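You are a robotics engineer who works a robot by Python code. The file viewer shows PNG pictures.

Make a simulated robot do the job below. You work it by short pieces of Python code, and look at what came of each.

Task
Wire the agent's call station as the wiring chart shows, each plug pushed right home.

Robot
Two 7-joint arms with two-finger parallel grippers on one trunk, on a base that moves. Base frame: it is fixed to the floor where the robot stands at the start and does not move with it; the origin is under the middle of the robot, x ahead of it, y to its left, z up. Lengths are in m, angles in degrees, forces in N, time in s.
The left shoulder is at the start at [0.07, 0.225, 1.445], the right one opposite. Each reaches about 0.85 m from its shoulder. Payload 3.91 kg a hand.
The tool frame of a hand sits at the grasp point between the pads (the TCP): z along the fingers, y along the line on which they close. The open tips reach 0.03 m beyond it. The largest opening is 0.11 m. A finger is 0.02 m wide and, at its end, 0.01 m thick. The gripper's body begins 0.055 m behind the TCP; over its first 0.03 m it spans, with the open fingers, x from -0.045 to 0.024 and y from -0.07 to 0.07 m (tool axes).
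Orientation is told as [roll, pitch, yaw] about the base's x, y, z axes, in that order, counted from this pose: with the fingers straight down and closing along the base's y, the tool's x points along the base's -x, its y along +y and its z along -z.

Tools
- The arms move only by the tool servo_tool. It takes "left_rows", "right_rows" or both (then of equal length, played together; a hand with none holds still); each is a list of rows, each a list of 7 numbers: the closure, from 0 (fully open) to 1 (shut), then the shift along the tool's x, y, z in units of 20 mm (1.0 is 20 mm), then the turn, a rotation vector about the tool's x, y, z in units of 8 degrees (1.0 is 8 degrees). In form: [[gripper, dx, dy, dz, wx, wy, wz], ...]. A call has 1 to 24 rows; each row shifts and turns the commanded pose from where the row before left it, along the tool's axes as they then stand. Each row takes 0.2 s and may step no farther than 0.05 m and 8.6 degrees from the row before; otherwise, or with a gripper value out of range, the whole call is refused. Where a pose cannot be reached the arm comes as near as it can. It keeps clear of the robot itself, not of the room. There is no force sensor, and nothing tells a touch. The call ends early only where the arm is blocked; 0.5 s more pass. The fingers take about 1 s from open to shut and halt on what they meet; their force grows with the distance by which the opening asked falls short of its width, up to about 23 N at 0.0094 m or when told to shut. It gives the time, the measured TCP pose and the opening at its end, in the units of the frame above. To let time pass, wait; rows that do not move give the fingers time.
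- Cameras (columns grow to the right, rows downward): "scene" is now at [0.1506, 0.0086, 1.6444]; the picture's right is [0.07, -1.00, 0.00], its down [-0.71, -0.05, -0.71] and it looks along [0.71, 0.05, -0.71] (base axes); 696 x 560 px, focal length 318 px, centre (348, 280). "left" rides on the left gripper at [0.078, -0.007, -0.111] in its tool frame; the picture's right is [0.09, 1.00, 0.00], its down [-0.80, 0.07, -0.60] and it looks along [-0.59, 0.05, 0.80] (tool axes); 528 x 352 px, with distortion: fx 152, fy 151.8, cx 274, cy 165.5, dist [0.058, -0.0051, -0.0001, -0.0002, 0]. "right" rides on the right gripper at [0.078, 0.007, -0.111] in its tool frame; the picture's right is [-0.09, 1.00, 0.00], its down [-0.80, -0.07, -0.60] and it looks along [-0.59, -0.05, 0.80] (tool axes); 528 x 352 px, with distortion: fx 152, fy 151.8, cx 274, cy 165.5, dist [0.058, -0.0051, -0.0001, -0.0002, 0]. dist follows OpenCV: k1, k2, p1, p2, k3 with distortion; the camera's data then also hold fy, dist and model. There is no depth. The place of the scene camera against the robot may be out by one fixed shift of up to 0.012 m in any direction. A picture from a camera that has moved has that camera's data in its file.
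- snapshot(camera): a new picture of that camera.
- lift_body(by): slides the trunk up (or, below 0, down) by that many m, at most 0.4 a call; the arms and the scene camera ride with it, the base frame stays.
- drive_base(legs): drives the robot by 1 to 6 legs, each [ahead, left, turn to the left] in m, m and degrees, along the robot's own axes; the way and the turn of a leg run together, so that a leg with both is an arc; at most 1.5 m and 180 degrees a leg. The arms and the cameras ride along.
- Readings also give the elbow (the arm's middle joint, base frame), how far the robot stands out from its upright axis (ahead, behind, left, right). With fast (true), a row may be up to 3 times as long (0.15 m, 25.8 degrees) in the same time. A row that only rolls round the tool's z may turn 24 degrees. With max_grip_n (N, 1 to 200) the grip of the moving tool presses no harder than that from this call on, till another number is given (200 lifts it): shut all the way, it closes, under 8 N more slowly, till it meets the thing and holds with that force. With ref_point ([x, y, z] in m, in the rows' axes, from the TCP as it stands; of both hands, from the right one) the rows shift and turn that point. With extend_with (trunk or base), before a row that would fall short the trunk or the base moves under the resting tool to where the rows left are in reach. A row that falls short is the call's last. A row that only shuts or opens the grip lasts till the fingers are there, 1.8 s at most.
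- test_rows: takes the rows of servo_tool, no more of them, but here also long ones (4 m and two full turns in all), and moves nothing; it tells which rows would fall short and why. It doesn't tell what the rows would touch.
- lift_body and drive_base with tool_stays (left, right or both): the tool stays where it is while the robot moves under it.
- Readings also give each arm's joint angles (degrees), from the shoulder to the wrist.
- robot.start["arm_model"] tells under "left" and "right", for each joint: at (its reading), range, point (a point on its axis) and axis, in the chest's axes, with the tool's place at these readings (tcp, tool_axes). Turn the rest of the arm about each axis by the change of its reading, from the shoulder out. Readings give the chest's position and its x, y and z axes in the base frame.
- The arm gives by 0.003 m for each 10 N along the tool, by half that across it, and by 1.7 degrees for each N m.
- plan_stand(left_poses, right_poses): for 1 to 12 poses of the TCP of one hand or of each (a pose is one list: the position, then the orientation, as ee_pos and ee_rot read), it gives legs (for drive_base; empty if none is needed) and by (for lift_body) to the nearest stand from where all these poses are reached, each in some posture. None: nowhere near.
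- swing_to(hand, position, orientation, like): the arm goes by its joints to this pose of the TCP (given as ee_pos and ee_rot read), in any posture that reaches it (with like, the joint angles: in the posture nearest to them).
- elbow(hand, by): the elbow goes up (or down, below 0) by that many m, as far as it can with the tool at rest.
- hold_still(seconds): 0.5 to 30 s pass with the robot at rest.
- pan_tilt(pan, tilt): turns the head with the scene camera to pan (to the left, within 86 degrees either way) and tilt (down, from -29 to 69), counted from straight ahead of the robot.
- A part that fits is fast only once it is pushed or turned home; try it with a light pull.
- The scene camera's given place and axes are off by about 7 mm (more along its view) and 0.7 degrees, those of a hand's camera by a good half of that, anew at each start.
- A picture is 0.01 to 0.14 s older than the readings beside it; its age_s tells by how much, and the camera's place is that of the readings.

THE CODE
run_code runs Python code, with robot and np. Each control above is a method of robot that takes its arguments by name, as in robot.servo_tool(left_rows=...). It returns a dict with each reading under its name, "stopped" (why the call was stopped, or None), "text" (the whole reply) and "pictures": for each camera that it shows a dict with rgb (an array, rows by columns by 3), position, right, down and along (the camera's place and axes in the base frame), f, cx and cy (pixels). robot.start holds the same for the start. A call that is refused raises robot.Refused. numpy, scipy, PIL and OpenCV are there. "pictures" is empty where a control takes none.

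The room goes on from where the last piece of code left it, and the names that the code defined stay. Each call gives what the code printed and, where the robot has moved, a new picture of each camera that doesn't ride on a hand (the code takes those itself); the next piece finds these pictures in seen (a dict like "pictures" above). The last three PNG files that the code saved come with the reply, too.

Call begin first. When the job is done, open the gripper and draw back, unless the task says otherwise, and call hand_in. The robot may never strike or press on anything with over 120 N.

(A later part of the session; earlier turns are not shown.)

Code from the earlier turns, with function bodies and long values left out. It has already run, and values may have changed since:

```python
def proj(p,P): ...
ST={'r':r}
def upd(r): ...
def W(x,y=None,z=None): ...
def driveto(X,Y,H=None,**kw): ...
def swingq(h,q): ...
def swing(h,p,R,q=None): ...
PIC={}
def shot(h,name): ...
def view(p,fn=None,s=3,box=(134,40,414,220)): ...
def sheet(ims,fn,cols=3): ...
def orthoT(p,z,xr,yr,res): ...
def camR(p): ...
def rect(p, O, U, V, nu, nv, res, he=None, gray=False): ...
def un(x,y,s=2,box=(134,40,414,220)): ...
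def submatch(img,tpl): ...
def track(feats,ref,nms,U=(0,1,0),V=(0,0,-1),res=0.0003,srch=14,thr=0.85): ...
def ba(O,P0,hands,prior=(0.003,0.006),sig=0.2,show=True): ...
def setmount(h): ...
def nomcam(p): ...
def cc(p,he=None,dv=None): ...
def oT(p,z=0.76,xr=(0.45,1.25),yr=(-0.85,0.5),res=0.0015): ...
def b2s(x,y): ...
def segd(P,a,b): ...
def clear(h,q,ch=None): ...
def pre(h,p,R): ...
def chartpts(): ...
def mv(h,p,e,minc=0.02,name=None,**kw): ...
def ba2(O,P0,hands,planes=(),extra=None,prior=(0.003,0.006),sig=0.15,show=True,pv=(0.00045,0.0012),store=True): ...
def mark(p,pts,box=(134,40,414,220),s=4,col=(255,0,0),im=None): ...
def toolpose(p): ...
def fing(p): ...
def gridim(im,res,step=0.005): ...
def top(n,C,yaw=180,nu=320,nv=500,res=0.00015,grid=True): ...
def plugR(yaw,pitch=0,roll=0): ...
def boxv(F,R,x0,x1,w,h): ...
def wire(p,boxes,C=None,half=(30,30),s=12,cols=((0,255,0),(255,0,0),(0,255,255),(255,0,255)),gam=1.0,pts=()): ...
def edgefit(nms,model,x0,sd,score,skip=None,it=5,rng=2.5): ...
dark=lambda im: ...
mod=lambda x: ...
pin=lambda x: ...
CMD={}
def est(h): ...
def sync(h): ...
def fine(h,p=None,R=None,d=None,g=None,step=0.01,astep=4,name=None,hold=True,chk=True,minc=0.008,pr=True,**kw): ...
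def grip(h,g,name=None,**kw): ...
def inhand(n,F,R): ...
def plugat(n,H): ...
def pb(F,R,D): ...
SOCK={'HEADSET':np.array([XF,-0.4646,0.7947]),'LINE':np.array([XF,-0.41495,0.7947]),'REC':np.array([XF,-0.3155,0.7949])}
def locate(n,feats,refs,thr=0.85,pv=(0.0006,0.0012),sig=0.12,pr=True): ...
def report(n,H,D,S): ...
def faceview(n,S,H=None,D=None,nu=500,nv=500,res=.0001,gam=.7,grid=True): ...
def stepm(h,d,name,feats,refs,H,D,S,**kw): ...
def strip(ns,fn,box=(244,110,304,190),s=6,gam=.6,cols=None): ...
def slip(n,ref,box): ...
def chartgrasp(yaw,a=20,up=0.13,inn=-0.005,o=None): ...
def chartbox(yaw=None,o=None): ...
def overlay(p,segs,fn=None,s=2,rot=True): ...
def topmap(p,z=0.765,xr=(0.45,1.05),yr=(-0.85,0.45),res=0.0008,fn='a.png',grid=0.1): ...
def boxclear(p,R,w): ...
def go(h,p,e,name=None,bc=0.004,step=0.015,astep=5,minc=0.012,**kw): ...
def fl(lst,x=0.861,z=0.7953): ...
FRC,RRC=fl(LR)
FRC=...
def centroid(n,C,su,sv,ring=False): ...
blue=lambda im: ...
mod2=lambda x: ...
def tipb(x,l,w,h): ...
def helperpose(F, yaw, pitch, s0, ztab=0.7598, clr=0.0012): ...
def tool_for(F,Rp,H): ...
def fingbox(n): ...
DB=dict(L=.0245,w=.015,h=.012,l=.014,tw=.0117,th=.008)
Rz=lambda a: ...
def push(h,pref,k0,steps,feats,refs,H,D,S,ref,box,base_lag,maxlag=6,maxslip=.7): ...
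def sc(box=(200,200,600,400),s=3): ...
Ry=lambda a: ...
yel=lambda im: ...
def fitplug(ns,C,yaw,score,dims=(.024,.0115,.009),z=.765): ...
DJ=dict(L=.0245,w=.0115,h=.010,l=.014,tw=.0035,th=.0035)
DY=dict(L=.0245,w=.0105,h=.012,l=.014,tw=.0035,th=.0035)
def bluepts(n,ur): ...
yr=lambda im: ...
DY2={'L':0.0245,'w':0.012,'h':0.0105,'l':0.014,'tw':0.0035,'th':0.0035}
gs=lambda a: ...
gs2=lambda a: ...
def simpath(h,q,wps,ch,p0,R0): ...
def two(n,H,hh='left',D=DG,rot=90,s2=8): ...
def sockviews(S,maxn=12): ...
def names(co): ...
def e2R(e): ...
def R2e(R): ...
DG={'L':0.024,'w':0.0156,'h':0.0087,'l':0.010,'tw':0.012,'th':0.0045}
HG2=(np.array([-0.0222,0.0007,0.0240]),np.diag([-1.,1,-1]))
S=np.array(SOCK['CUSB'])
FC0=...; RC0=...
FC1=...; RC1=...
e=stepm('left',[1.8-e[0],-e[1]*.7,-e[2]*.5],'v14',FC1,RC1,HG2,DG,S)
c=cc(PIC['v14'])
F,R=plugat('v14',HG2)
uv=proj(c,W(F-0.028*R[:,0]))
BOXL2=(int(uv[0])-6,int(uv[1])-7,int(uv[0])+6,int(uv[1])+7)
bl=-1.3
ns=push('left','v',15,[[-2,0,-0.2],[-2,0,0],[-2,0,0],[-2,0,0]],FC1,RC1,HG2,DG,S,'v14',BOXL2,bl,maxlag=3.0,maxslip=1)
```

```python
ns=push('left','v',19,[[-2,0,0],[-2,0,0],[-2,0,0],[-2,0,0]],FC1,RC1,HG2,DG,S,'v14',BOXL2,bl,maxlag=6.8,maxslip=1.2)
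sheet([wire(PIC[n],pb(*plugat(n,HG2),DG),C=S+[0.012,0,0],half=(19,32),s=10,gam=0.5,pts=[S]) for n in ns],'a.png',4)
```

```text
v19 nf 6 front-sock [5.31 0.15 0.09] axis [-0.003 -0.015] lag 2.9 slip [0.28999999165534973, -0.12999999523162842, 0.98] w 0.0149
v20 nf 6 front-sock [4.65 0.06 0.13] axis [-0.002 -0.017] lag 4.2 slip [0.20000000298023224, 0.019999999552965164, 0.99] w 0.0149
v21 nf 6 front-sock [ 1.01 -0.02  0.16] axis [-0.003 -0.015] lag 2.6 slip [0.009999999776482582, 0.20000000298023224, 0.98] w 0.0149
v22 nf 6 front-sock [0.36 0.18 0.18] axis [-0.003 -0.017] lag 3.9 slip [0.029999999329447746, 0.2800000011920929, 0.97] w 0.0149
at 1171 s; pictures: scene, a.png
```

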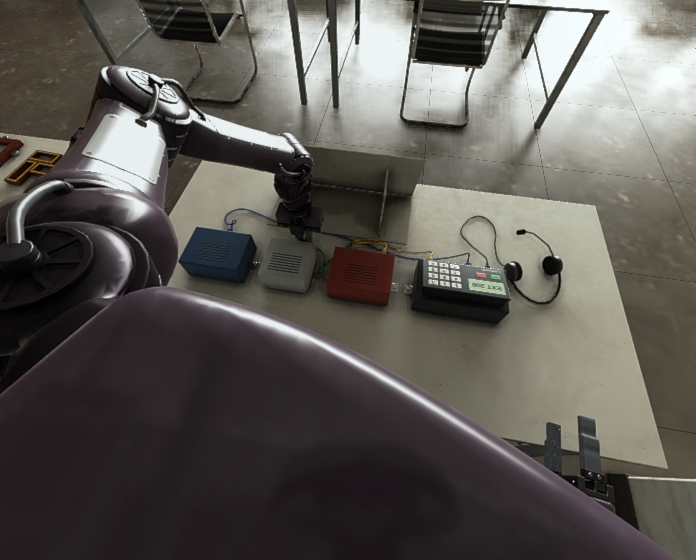

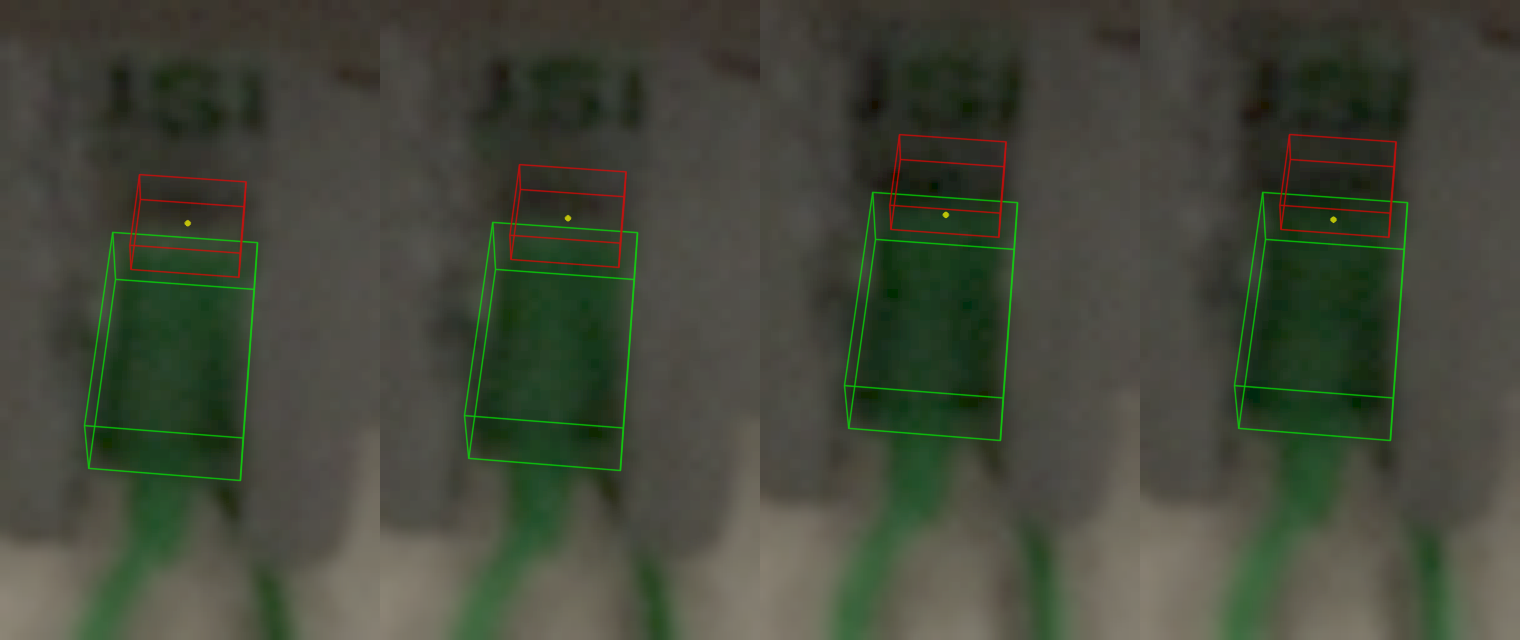

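```python
ns=push('left','v',23,[[-1.8,0,0],[-1.5,0,0]],FC1,RC1,HG2,DG,S,'v14',BOXL2,bl,maxlag=7.5,maxslip=1.5)
lag=bl-(CMD['left'][0]-toolpose(PIC[ns[-1]])[0])[0]*1000;print(lag)
ns=push('left','v',25,[[lag,0,0],[1.5,0,0],[-6.5,0,0],[4.7,0,0]],FC1,RC1,HG2,DG,S,'v14',BOXL2,bl,maxlag=9,maxslip=2)
```

```text
v23 nf 6 front-sock [0.38 0.12 0.37] axis [-0.003 -0.021] lag 5.7 slip [0.05000000074505806, 0.36000001430511475, 0.97] w 0.0149
v24 nf 6 front-sock [0.33 0.13 0.36] axis [-0.003 -0.024] lag 7.0 slip [-0.03999999910593033, 0.28999999165534973, 0.97] w 0.0149
7.029450033694229
v25 nf 6 front-sock [0.39 0.02 0.39] axis [-0.002 -0.01 ] lag 0.4 slip [0.12999999523162842, 0.25, 0.96] w 0.0149
v26 nf 6 front-sock [0.3  0.08 0.24] axis [-0.002 -0.005] lag -1.1 slip [0.07000000029802322, 0.3199999928474426, 0.97] w 0.0149
v27 nf 6 front-sock [0.33 0.1  0.44] axis [-0.002 -0.019] lag 5.1 slip [0.019999999552965164, 0.2199999988079071, 0.97] w 0.0149
v28 nf 6 front-sock [0.31 0.12 0.22] axis [-0.002 -0.006] lag 0.7 slip [-0.07999999821186066, 0.14000000059604645, 0.98] w 0.0149
at 1177 s; pictures: scene
```

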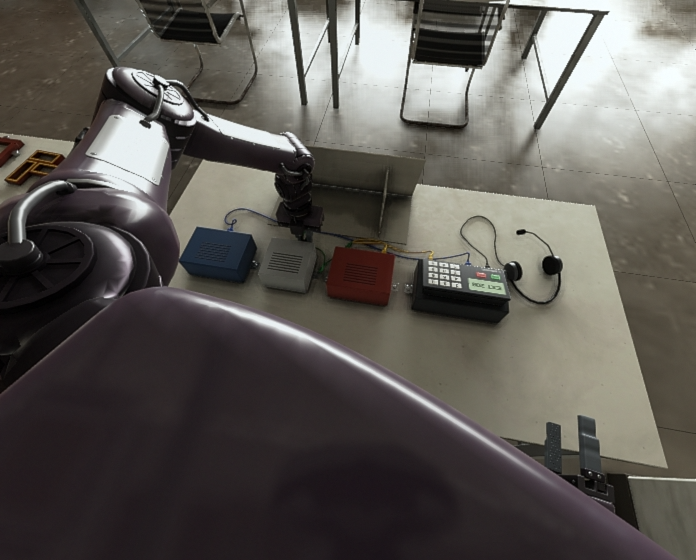

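```python
grip('left',0.77,'v29')
fine('left',d=[0.0,0,0.025],name='v30',step=0.006)
fine('left',(0.882,0.03,0.865),(0,10,180),name='v31',step=0.008)
for n in ['v29','v30','v31']: locate(n,FC1,RC1)
sheet([wire(PIC[n],pb(S,plugR(180),DG)[:1],C=S+[0.012,0,0],half=(28,32),s=10,gam=0.6,pts=[S]) for n in ['v29','v30','v31']],'a.png',3)
view(PIC['v31'],'b.png',s=2.5,box=(0,0,528,352))
```

```text
v29 [0.8816 0.0314 0.819 ] err mm [0.3 0.1 0.8] w 0.025
v30 [0.8818 0.0304 0.8439] [   0.    0. -180.] err mm [ 0.6 -0.9  0.7] w 0.025 [  80.   56. -122.   68.  -50.    9.  -48.] ('cam', np.float64(0.032))
v31 [0.8816 0.0292 0.8658] [  -0.1    9.7 -180. ] err mm [-0.4 -0.8  0.8] w 0.025 [  83.   64. -121.   81.  -45.   -4.  -47.] ('cam', np.float64(0.033))
v29 feats [0, 1, 2, 3, 4, 5] rms 0.11 dv [ 0.7  0.  -0.4  0.1  0.  -1.3]
v30 feats [0, 1, 2, 3, 4, 5] rms 0.08 dv [ 0.4  0.2 -0.8 -0.1  1.6 -1.1]
v31 feats [0, 1, 2, 3, 5] rms 0.26 dv [ 1.2 -0.1 -0.9 -0.1  0.3 -0.3]
at 1183 s; pictures: scene, a.png, b.png
```

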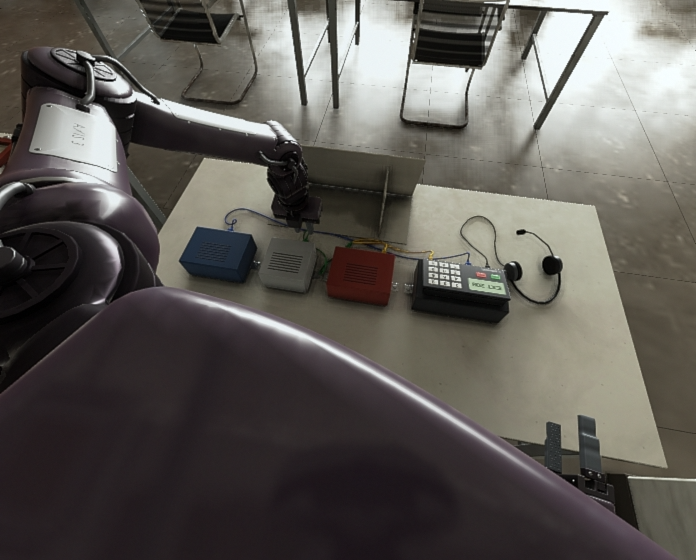

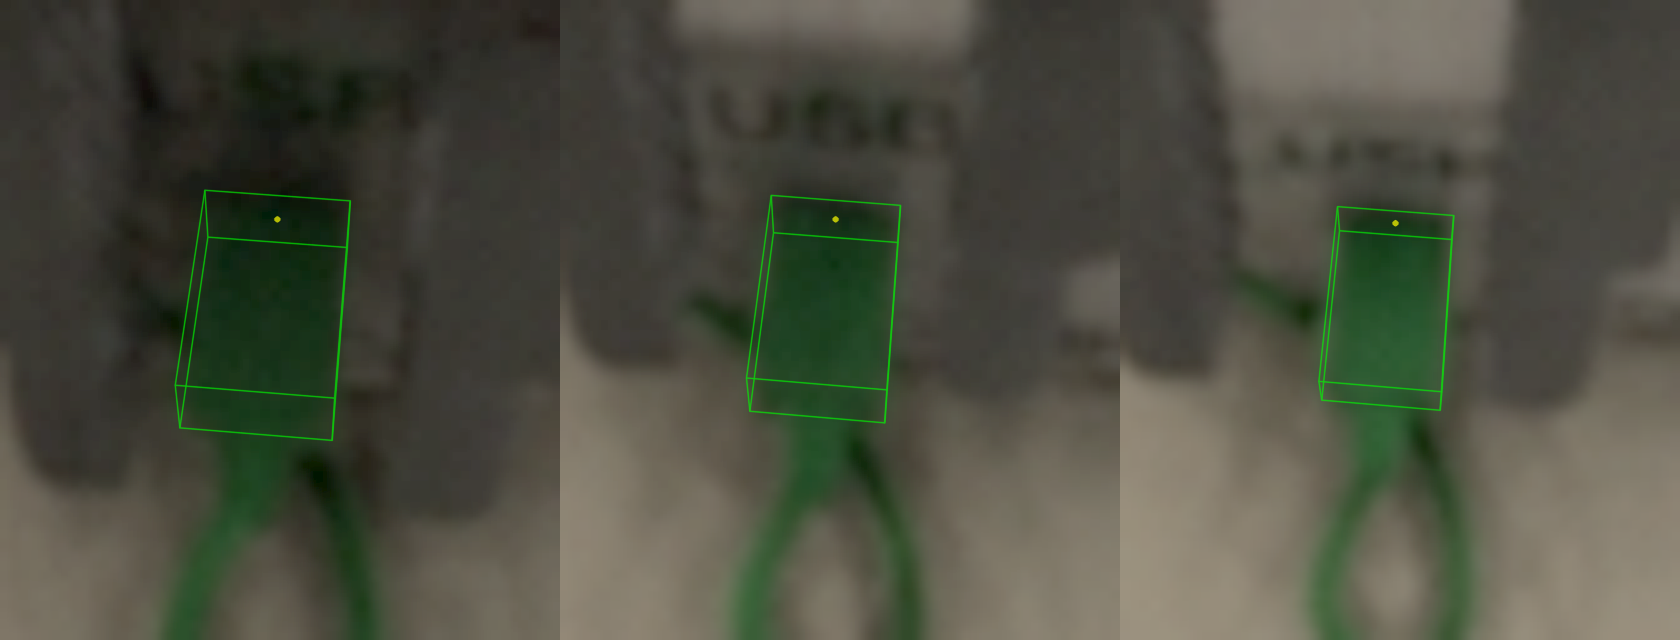

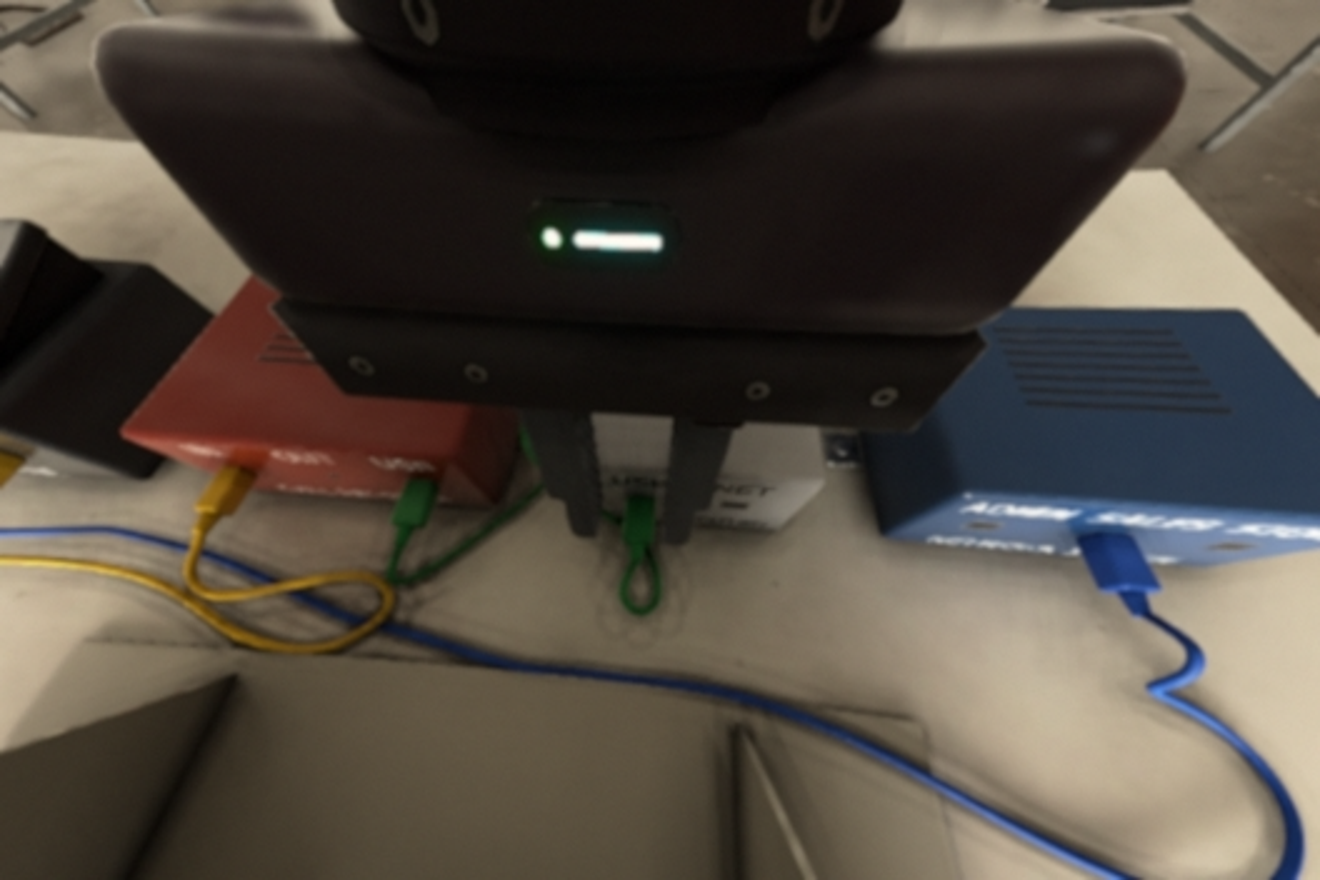

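```python
go('left',(0.85,0.03,0.905),(0,15,180),name='_a',step=0.015)
grip('left',0.0)
go('left',(0.855,0.245,0.90),(0,10,180),name='w0',step=0.025)
go('left',(0.855,0.03,0.90),(0,12,180),name='w1',step=0.025)
go('left',(0.855,-0.14,0.90),(0,12,180),name='w2',step=0.025)
go('left',(0.80,-0.14,0.96),(0,12,180),name='_a',step=0.025)
driveto(0.25,-0.42);sync('left');sync('right')
go('left',(0.87,-0.385,0.93),(0,10,180),name='w3',step=0.025)
print(SOCK)
L=[('SALES','w0',DB),('CUSB','w1',DG),('RUSB','w2',DG),('IN','w2',DY2),('REC','w3',DY),('LINE','w3',DB),('HEADSET','w3',DJ)]
ims=[wire(PIC[n],pb(np.array(SOCK[k]),plugR(180),D)[:1],C=np.array(SOCK[k])+[0.01,0,0],half=(19,24),s=12,gam=0.6) for k,n,D in L]
sheet(ims,'a.png',4)
sheet([view(PIC[n],s=1.8,box=(0,0,528,260)) for n in ['w0','w1','w2','w3']],'b.png',2)
```

```text
_a [0.8488 0.0289 0.9058] [   0.1   14.7 -179.9] err mm [-1.2 -1.1  0.8] w 0.025 [  88.   75. -120.   97.  -47.  -15.  -46.] ('cam', np.float64(0.075))
 [0.8489 0.0289 0.9058] err mm [-1.1 -1.1  0.8] w 0.1098
w0 [0.8552 0.2449 0.9021] [  0.3  10.  180. ] err mm [ 0.2 -0.1  2.1] w 0.1098 [  83.   88. -118.   74.  -46.    6.  -75.] ('cam', np.float64(0.093))
w1 [0.8543 0.0277 0.9008] [ -0.3  11.8 179.9] err mm [-0.7 -2.3  0.8] w 0.1098 [  84.   73. -115.   93.  -51.  -12.  -46.] ('cam', np.float64(0.062))
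w2 [ 0.8563 -0.1408  0.9019] [ -0.3  11.8 180. ] err mm [ 1.3 -0.8  1.9] w 0.1098 [  85.   47. -114.   88.  -57.  -13.  -25.] ('cam', np.float64(0.061))
_a [ 0.8008 -0.1415  0.9635] [ -0.2  11.8 179.9] err mm [ 0.8 -1.5  3.5] w 0.1098 [  91.   54. -111.  106.  -68.  -16.  -15.] ('cam', np.float64(0.134))
base [  0.2535  -0.4197 -25.    ]
w3 [ 0.871  -0.3839  0.9309] [  -0.    10.3 -179.9] err mm [1.  1.1 0.9] w 0.1098 [  87.   46. -111.   85.  -62.   -9.  -27.] ('body', np.float64(0.124))
{'HEADSET': array([ 0.861 , -0.4647,  0.7946]), 'LINE': array([ 0.8612, -0.4151,  0.7955]), 'REC': array([ 0.8612, -0.3153,  0.7957]), 'IN': array([ 0.8609, -0.1914,  0.7951]), 'RUSB': array([ 0.861 , -0.0911,  0.7954]), 'CUSB': array([0.8609, 0.0293, 0.7954]), 'SALES': array([0.8605, 0.2496, 0.7954])}
at 1201 s; pictures: scene, a.png, b.png
```

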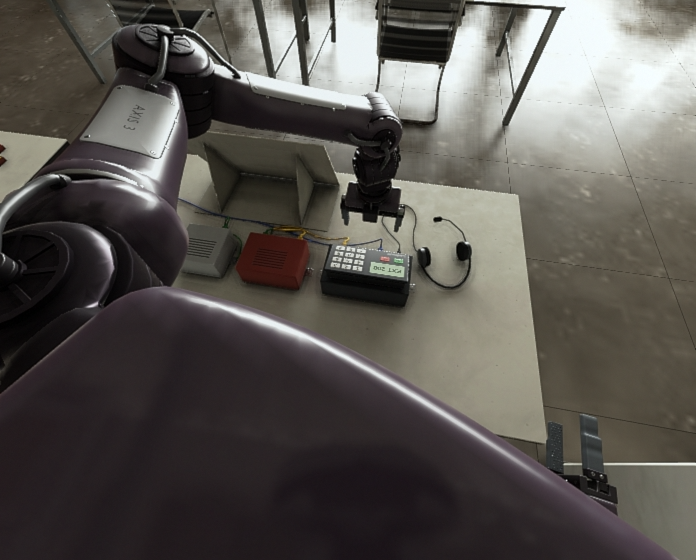

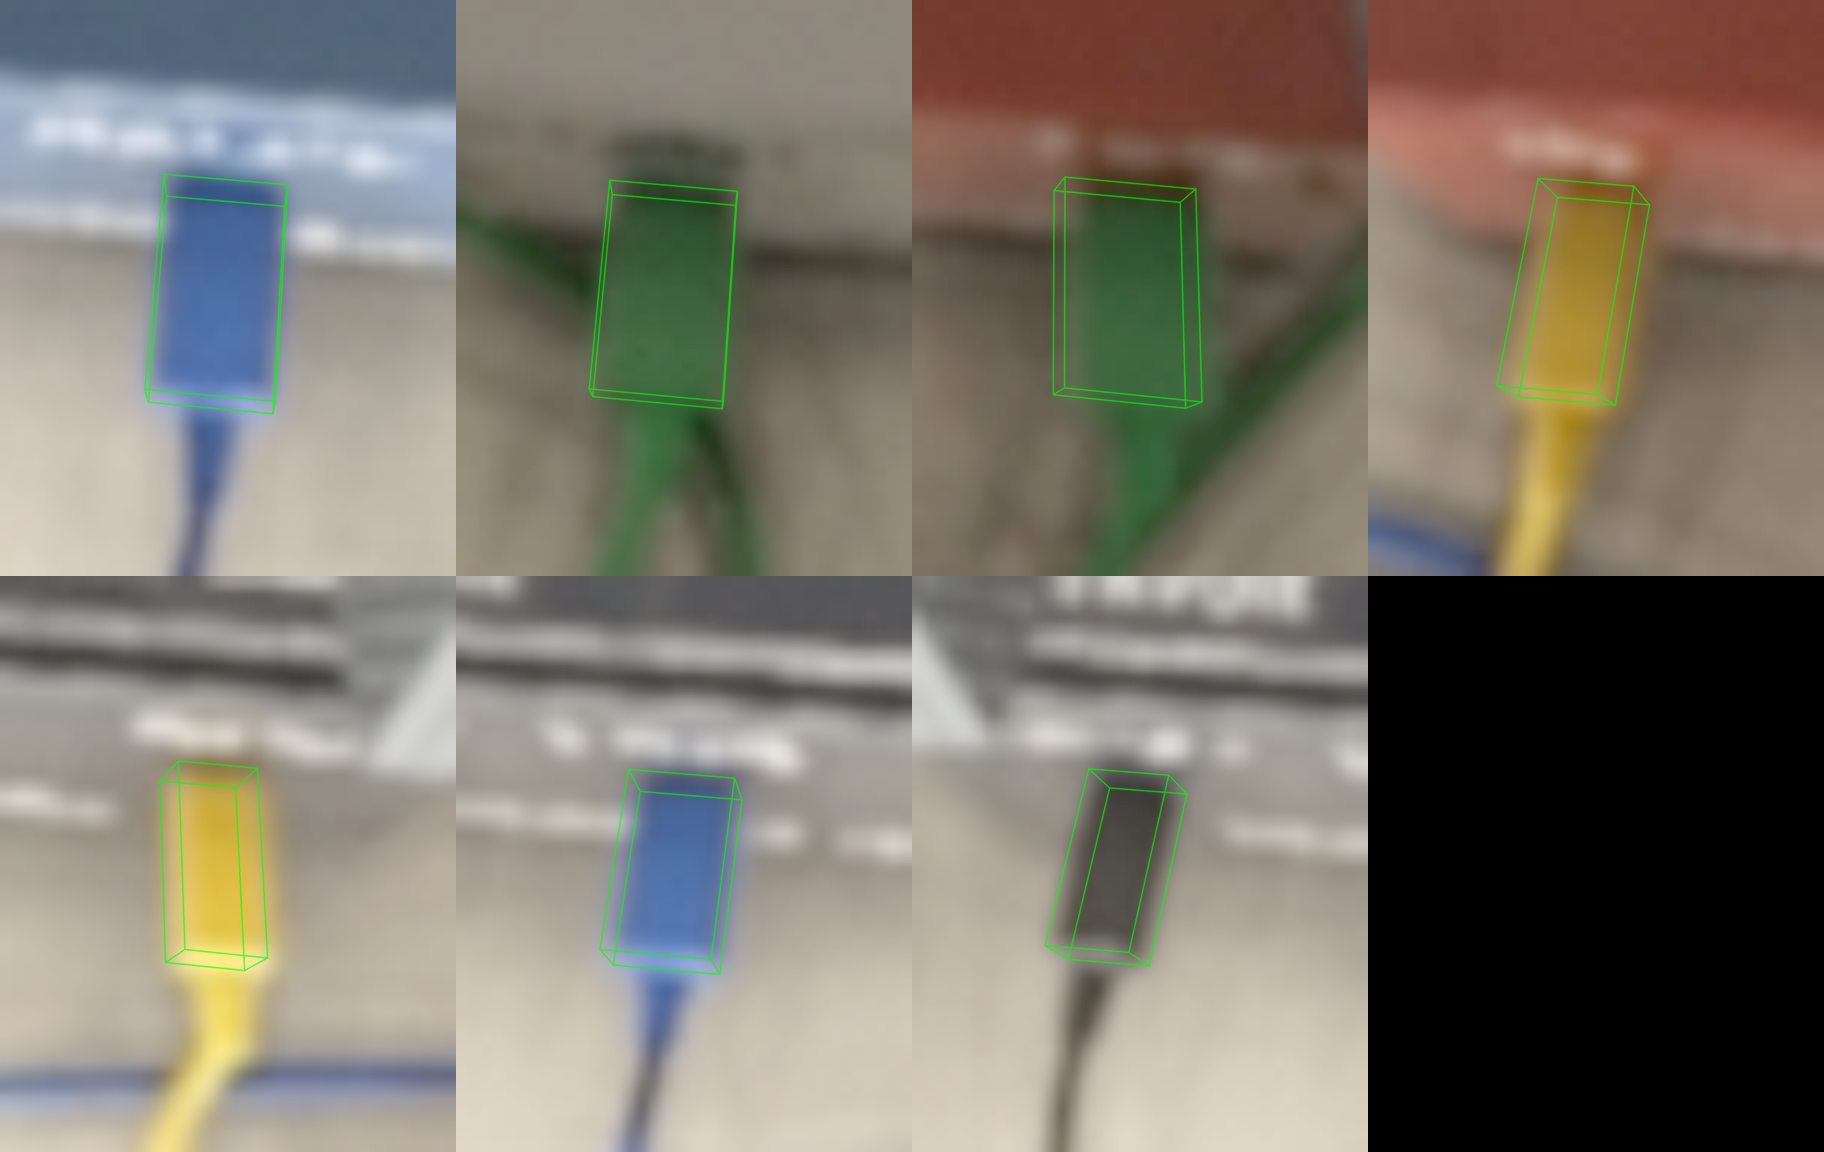

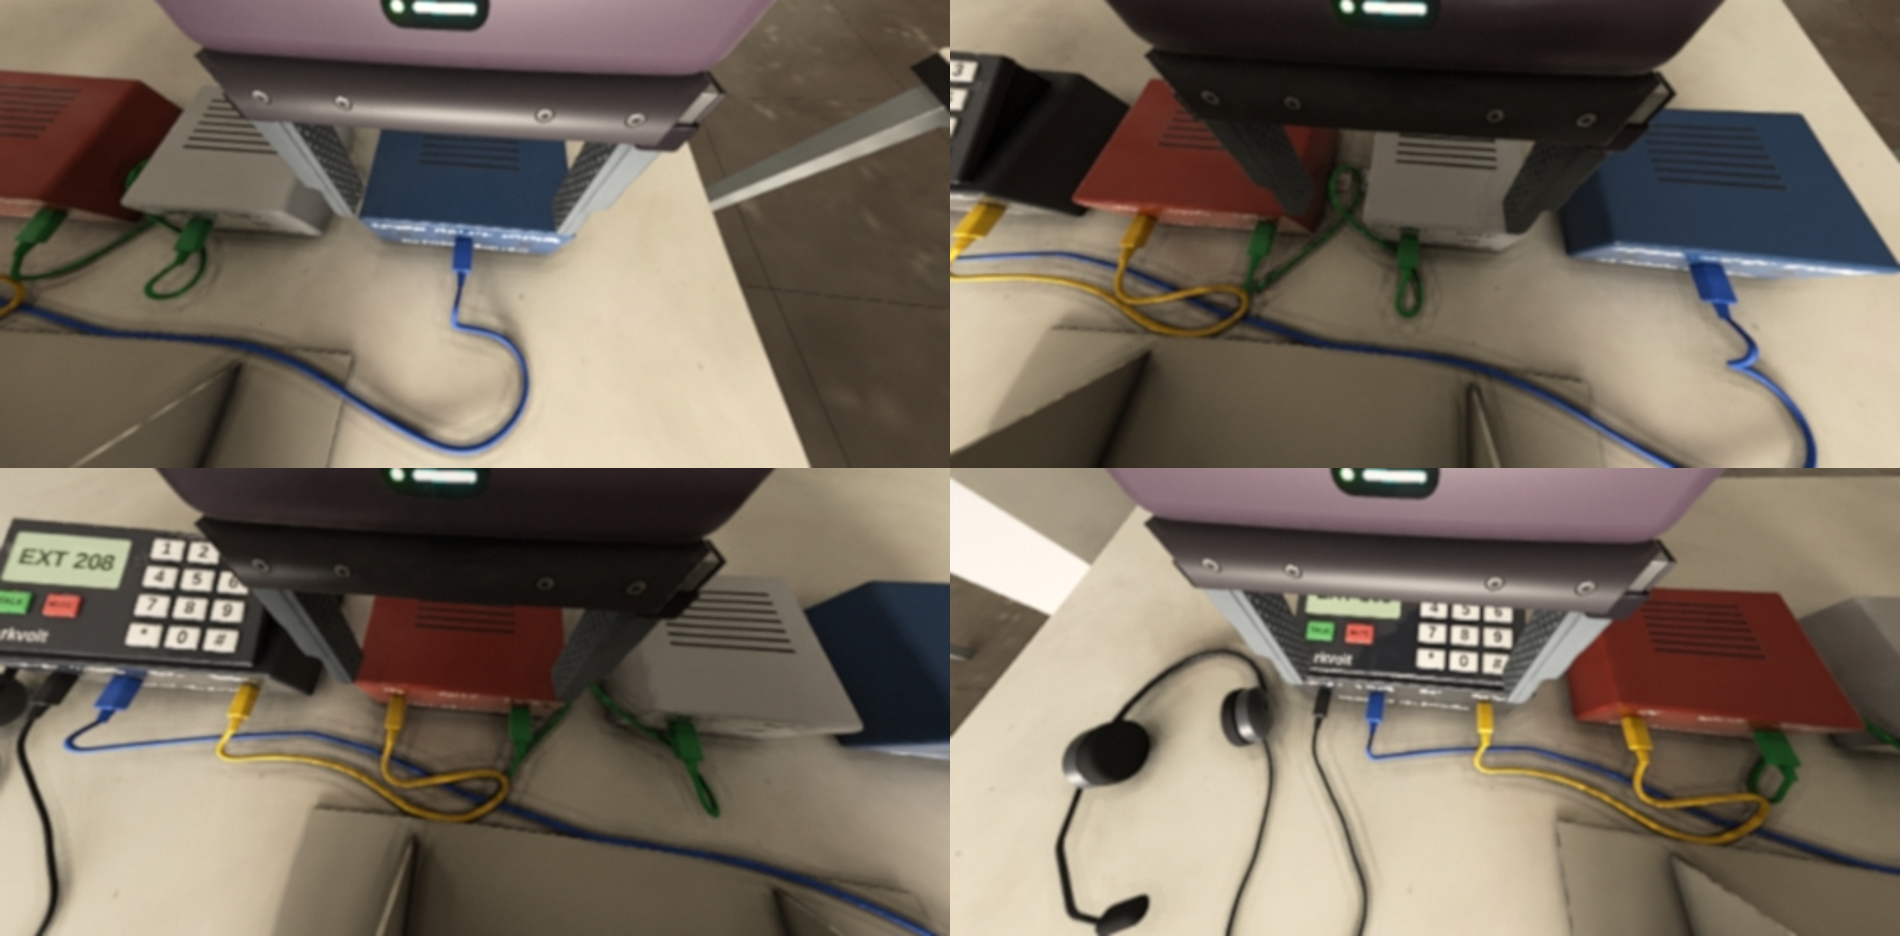

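```python
go('left',(0.80,-0.37,0.98),(0,10,180),name='_a',step=0.025)
go('left',(0.62,-0.28,1.0),(0,0,180),name='_a',step=0.025)
grip('right',0.0)
driveto(0.0,-0.25,0);sync('left');sync('right');print(CMD['left'][0],CMD['right'][0])
upd(robot.pan_tilt(pan=0,tilt=45));upd(robot.hold_still(seconds=2))
shot('scene','fin')
p0=dict(robot.start['pictures']['scene']);p0['hand']='scene'
a=topmap(p0,z=0.765,xr=(0.45,1.2),yr=(-0.85,0.47),res=0.0009,fn=None)
b=topmap(PIC['fin'],z=0.765,xr=(0.45,1.2),yr=(-0.85,0.47),res=0.0009,fn=None)
sheet([a,b],'a.png',1)
print(ST['r']['left_gripper_width'],ST['r']['right_gripper_width'])
```

```text
_a [ 0.7993 -0.3683  0.9793] [  0.2   9.9 180. ] err mm [-0.7  1.7 -0.7] w 0.1098 [  94.   56. -110.  106.  -70.  -12.  -16.] ('cam', np.float64(0.174))
_a [ 0.6203 -0.2794  1.0008] [  0.3  -0.  179.9] err mm [0.3 0.6 0.8] w 0.1098 [  90.   83. -108.  140.  -78.  -14.   -9.] ('cam', np.float64(0.285))
 [ 0.4676 -0.7587  0.9463] err mm [ 0.7 -0.2  0.9] w 0.1099
base [ 0.0049 -0.2494  0.2   ]
[0.2745 0.0313 0.9998] [ 0.3433 -0.4665  0.9461]
0.1098 0.1099
at 1215 s; pictures: scene, a.png
```

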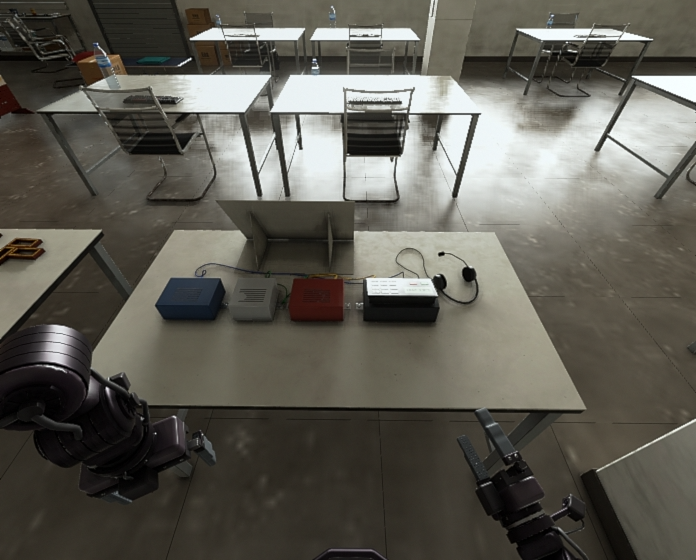

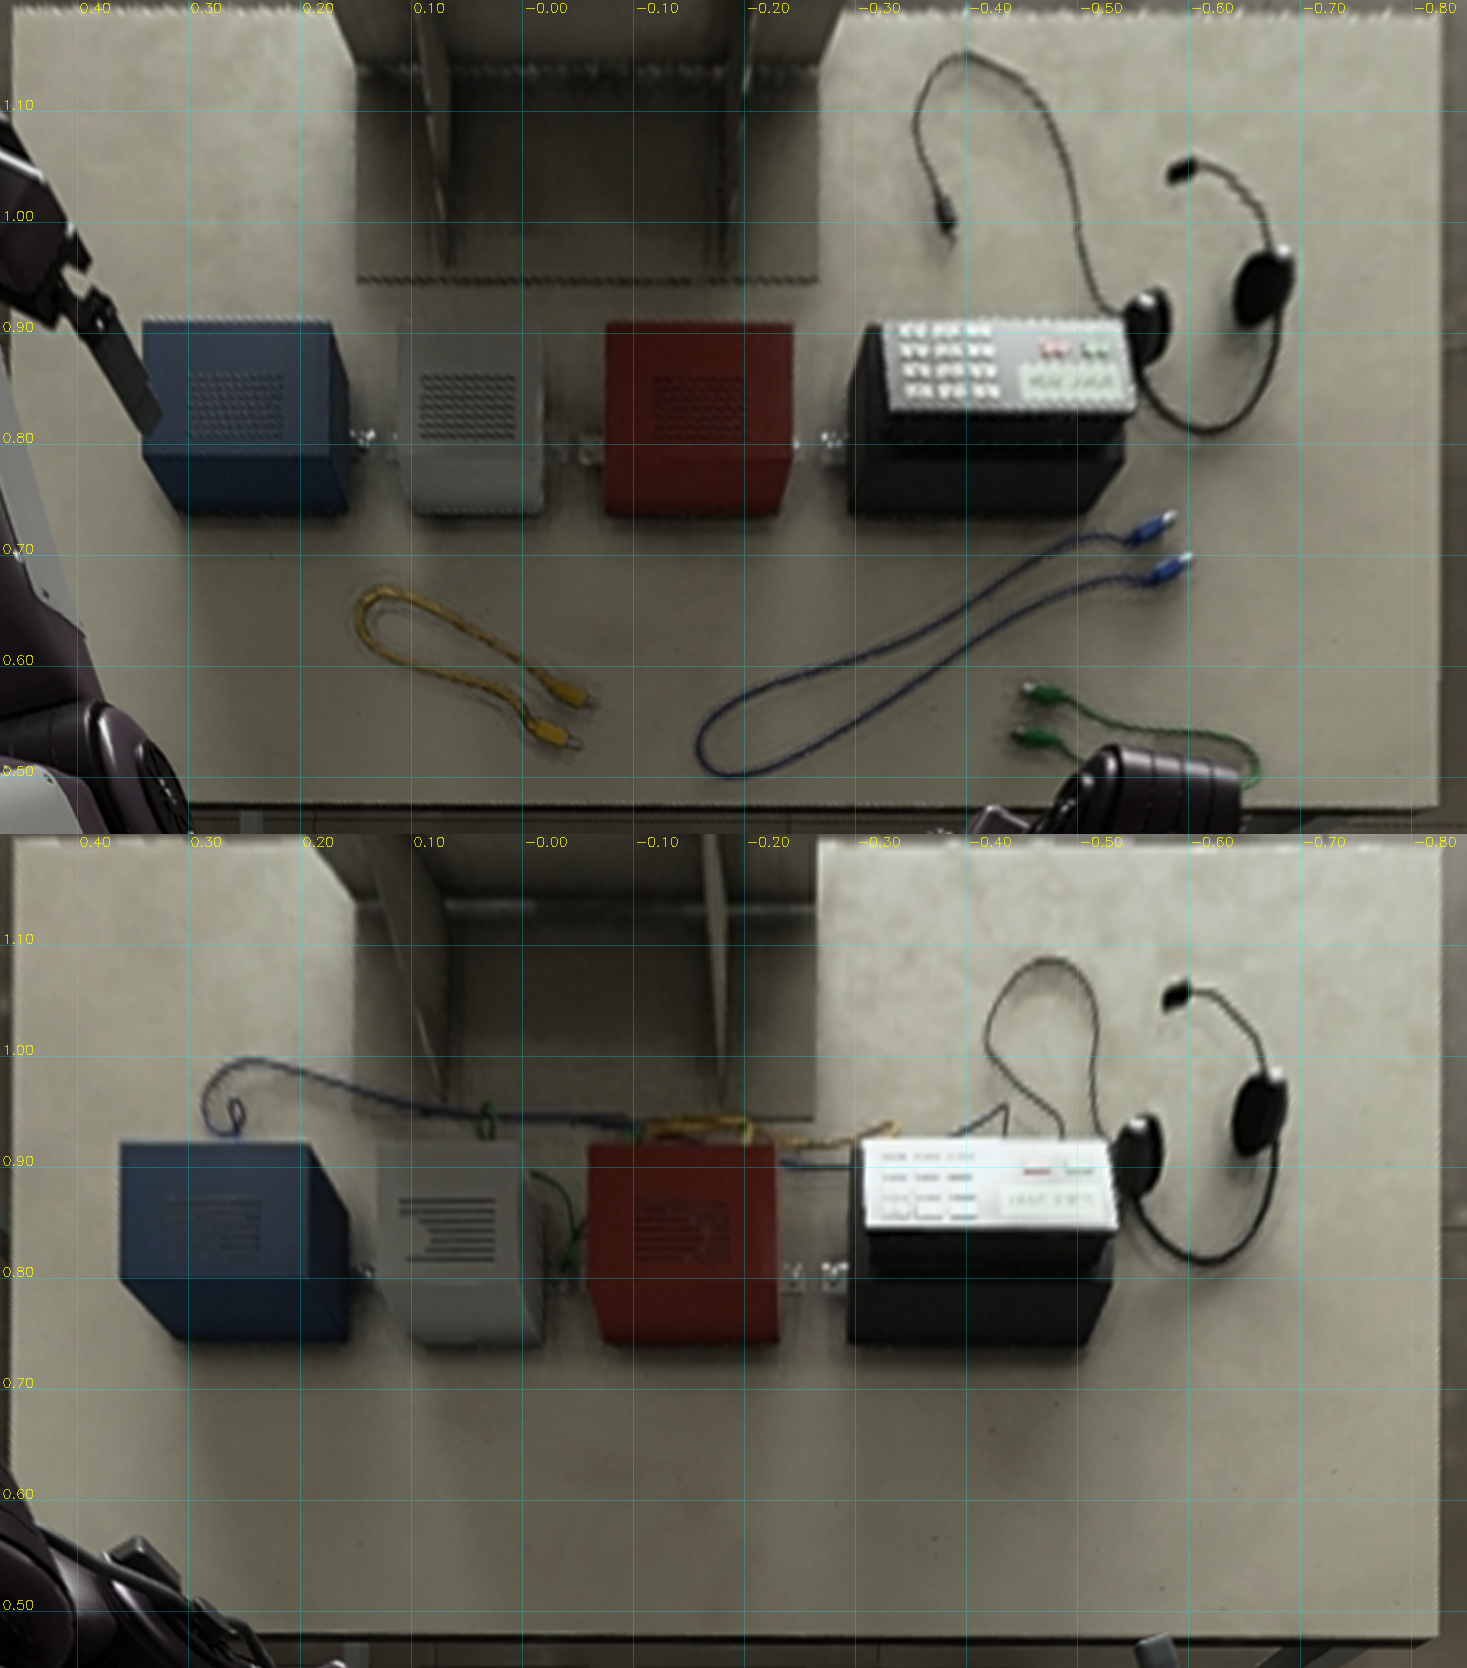

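Request:
hand_in()

```text
Handed in.
```

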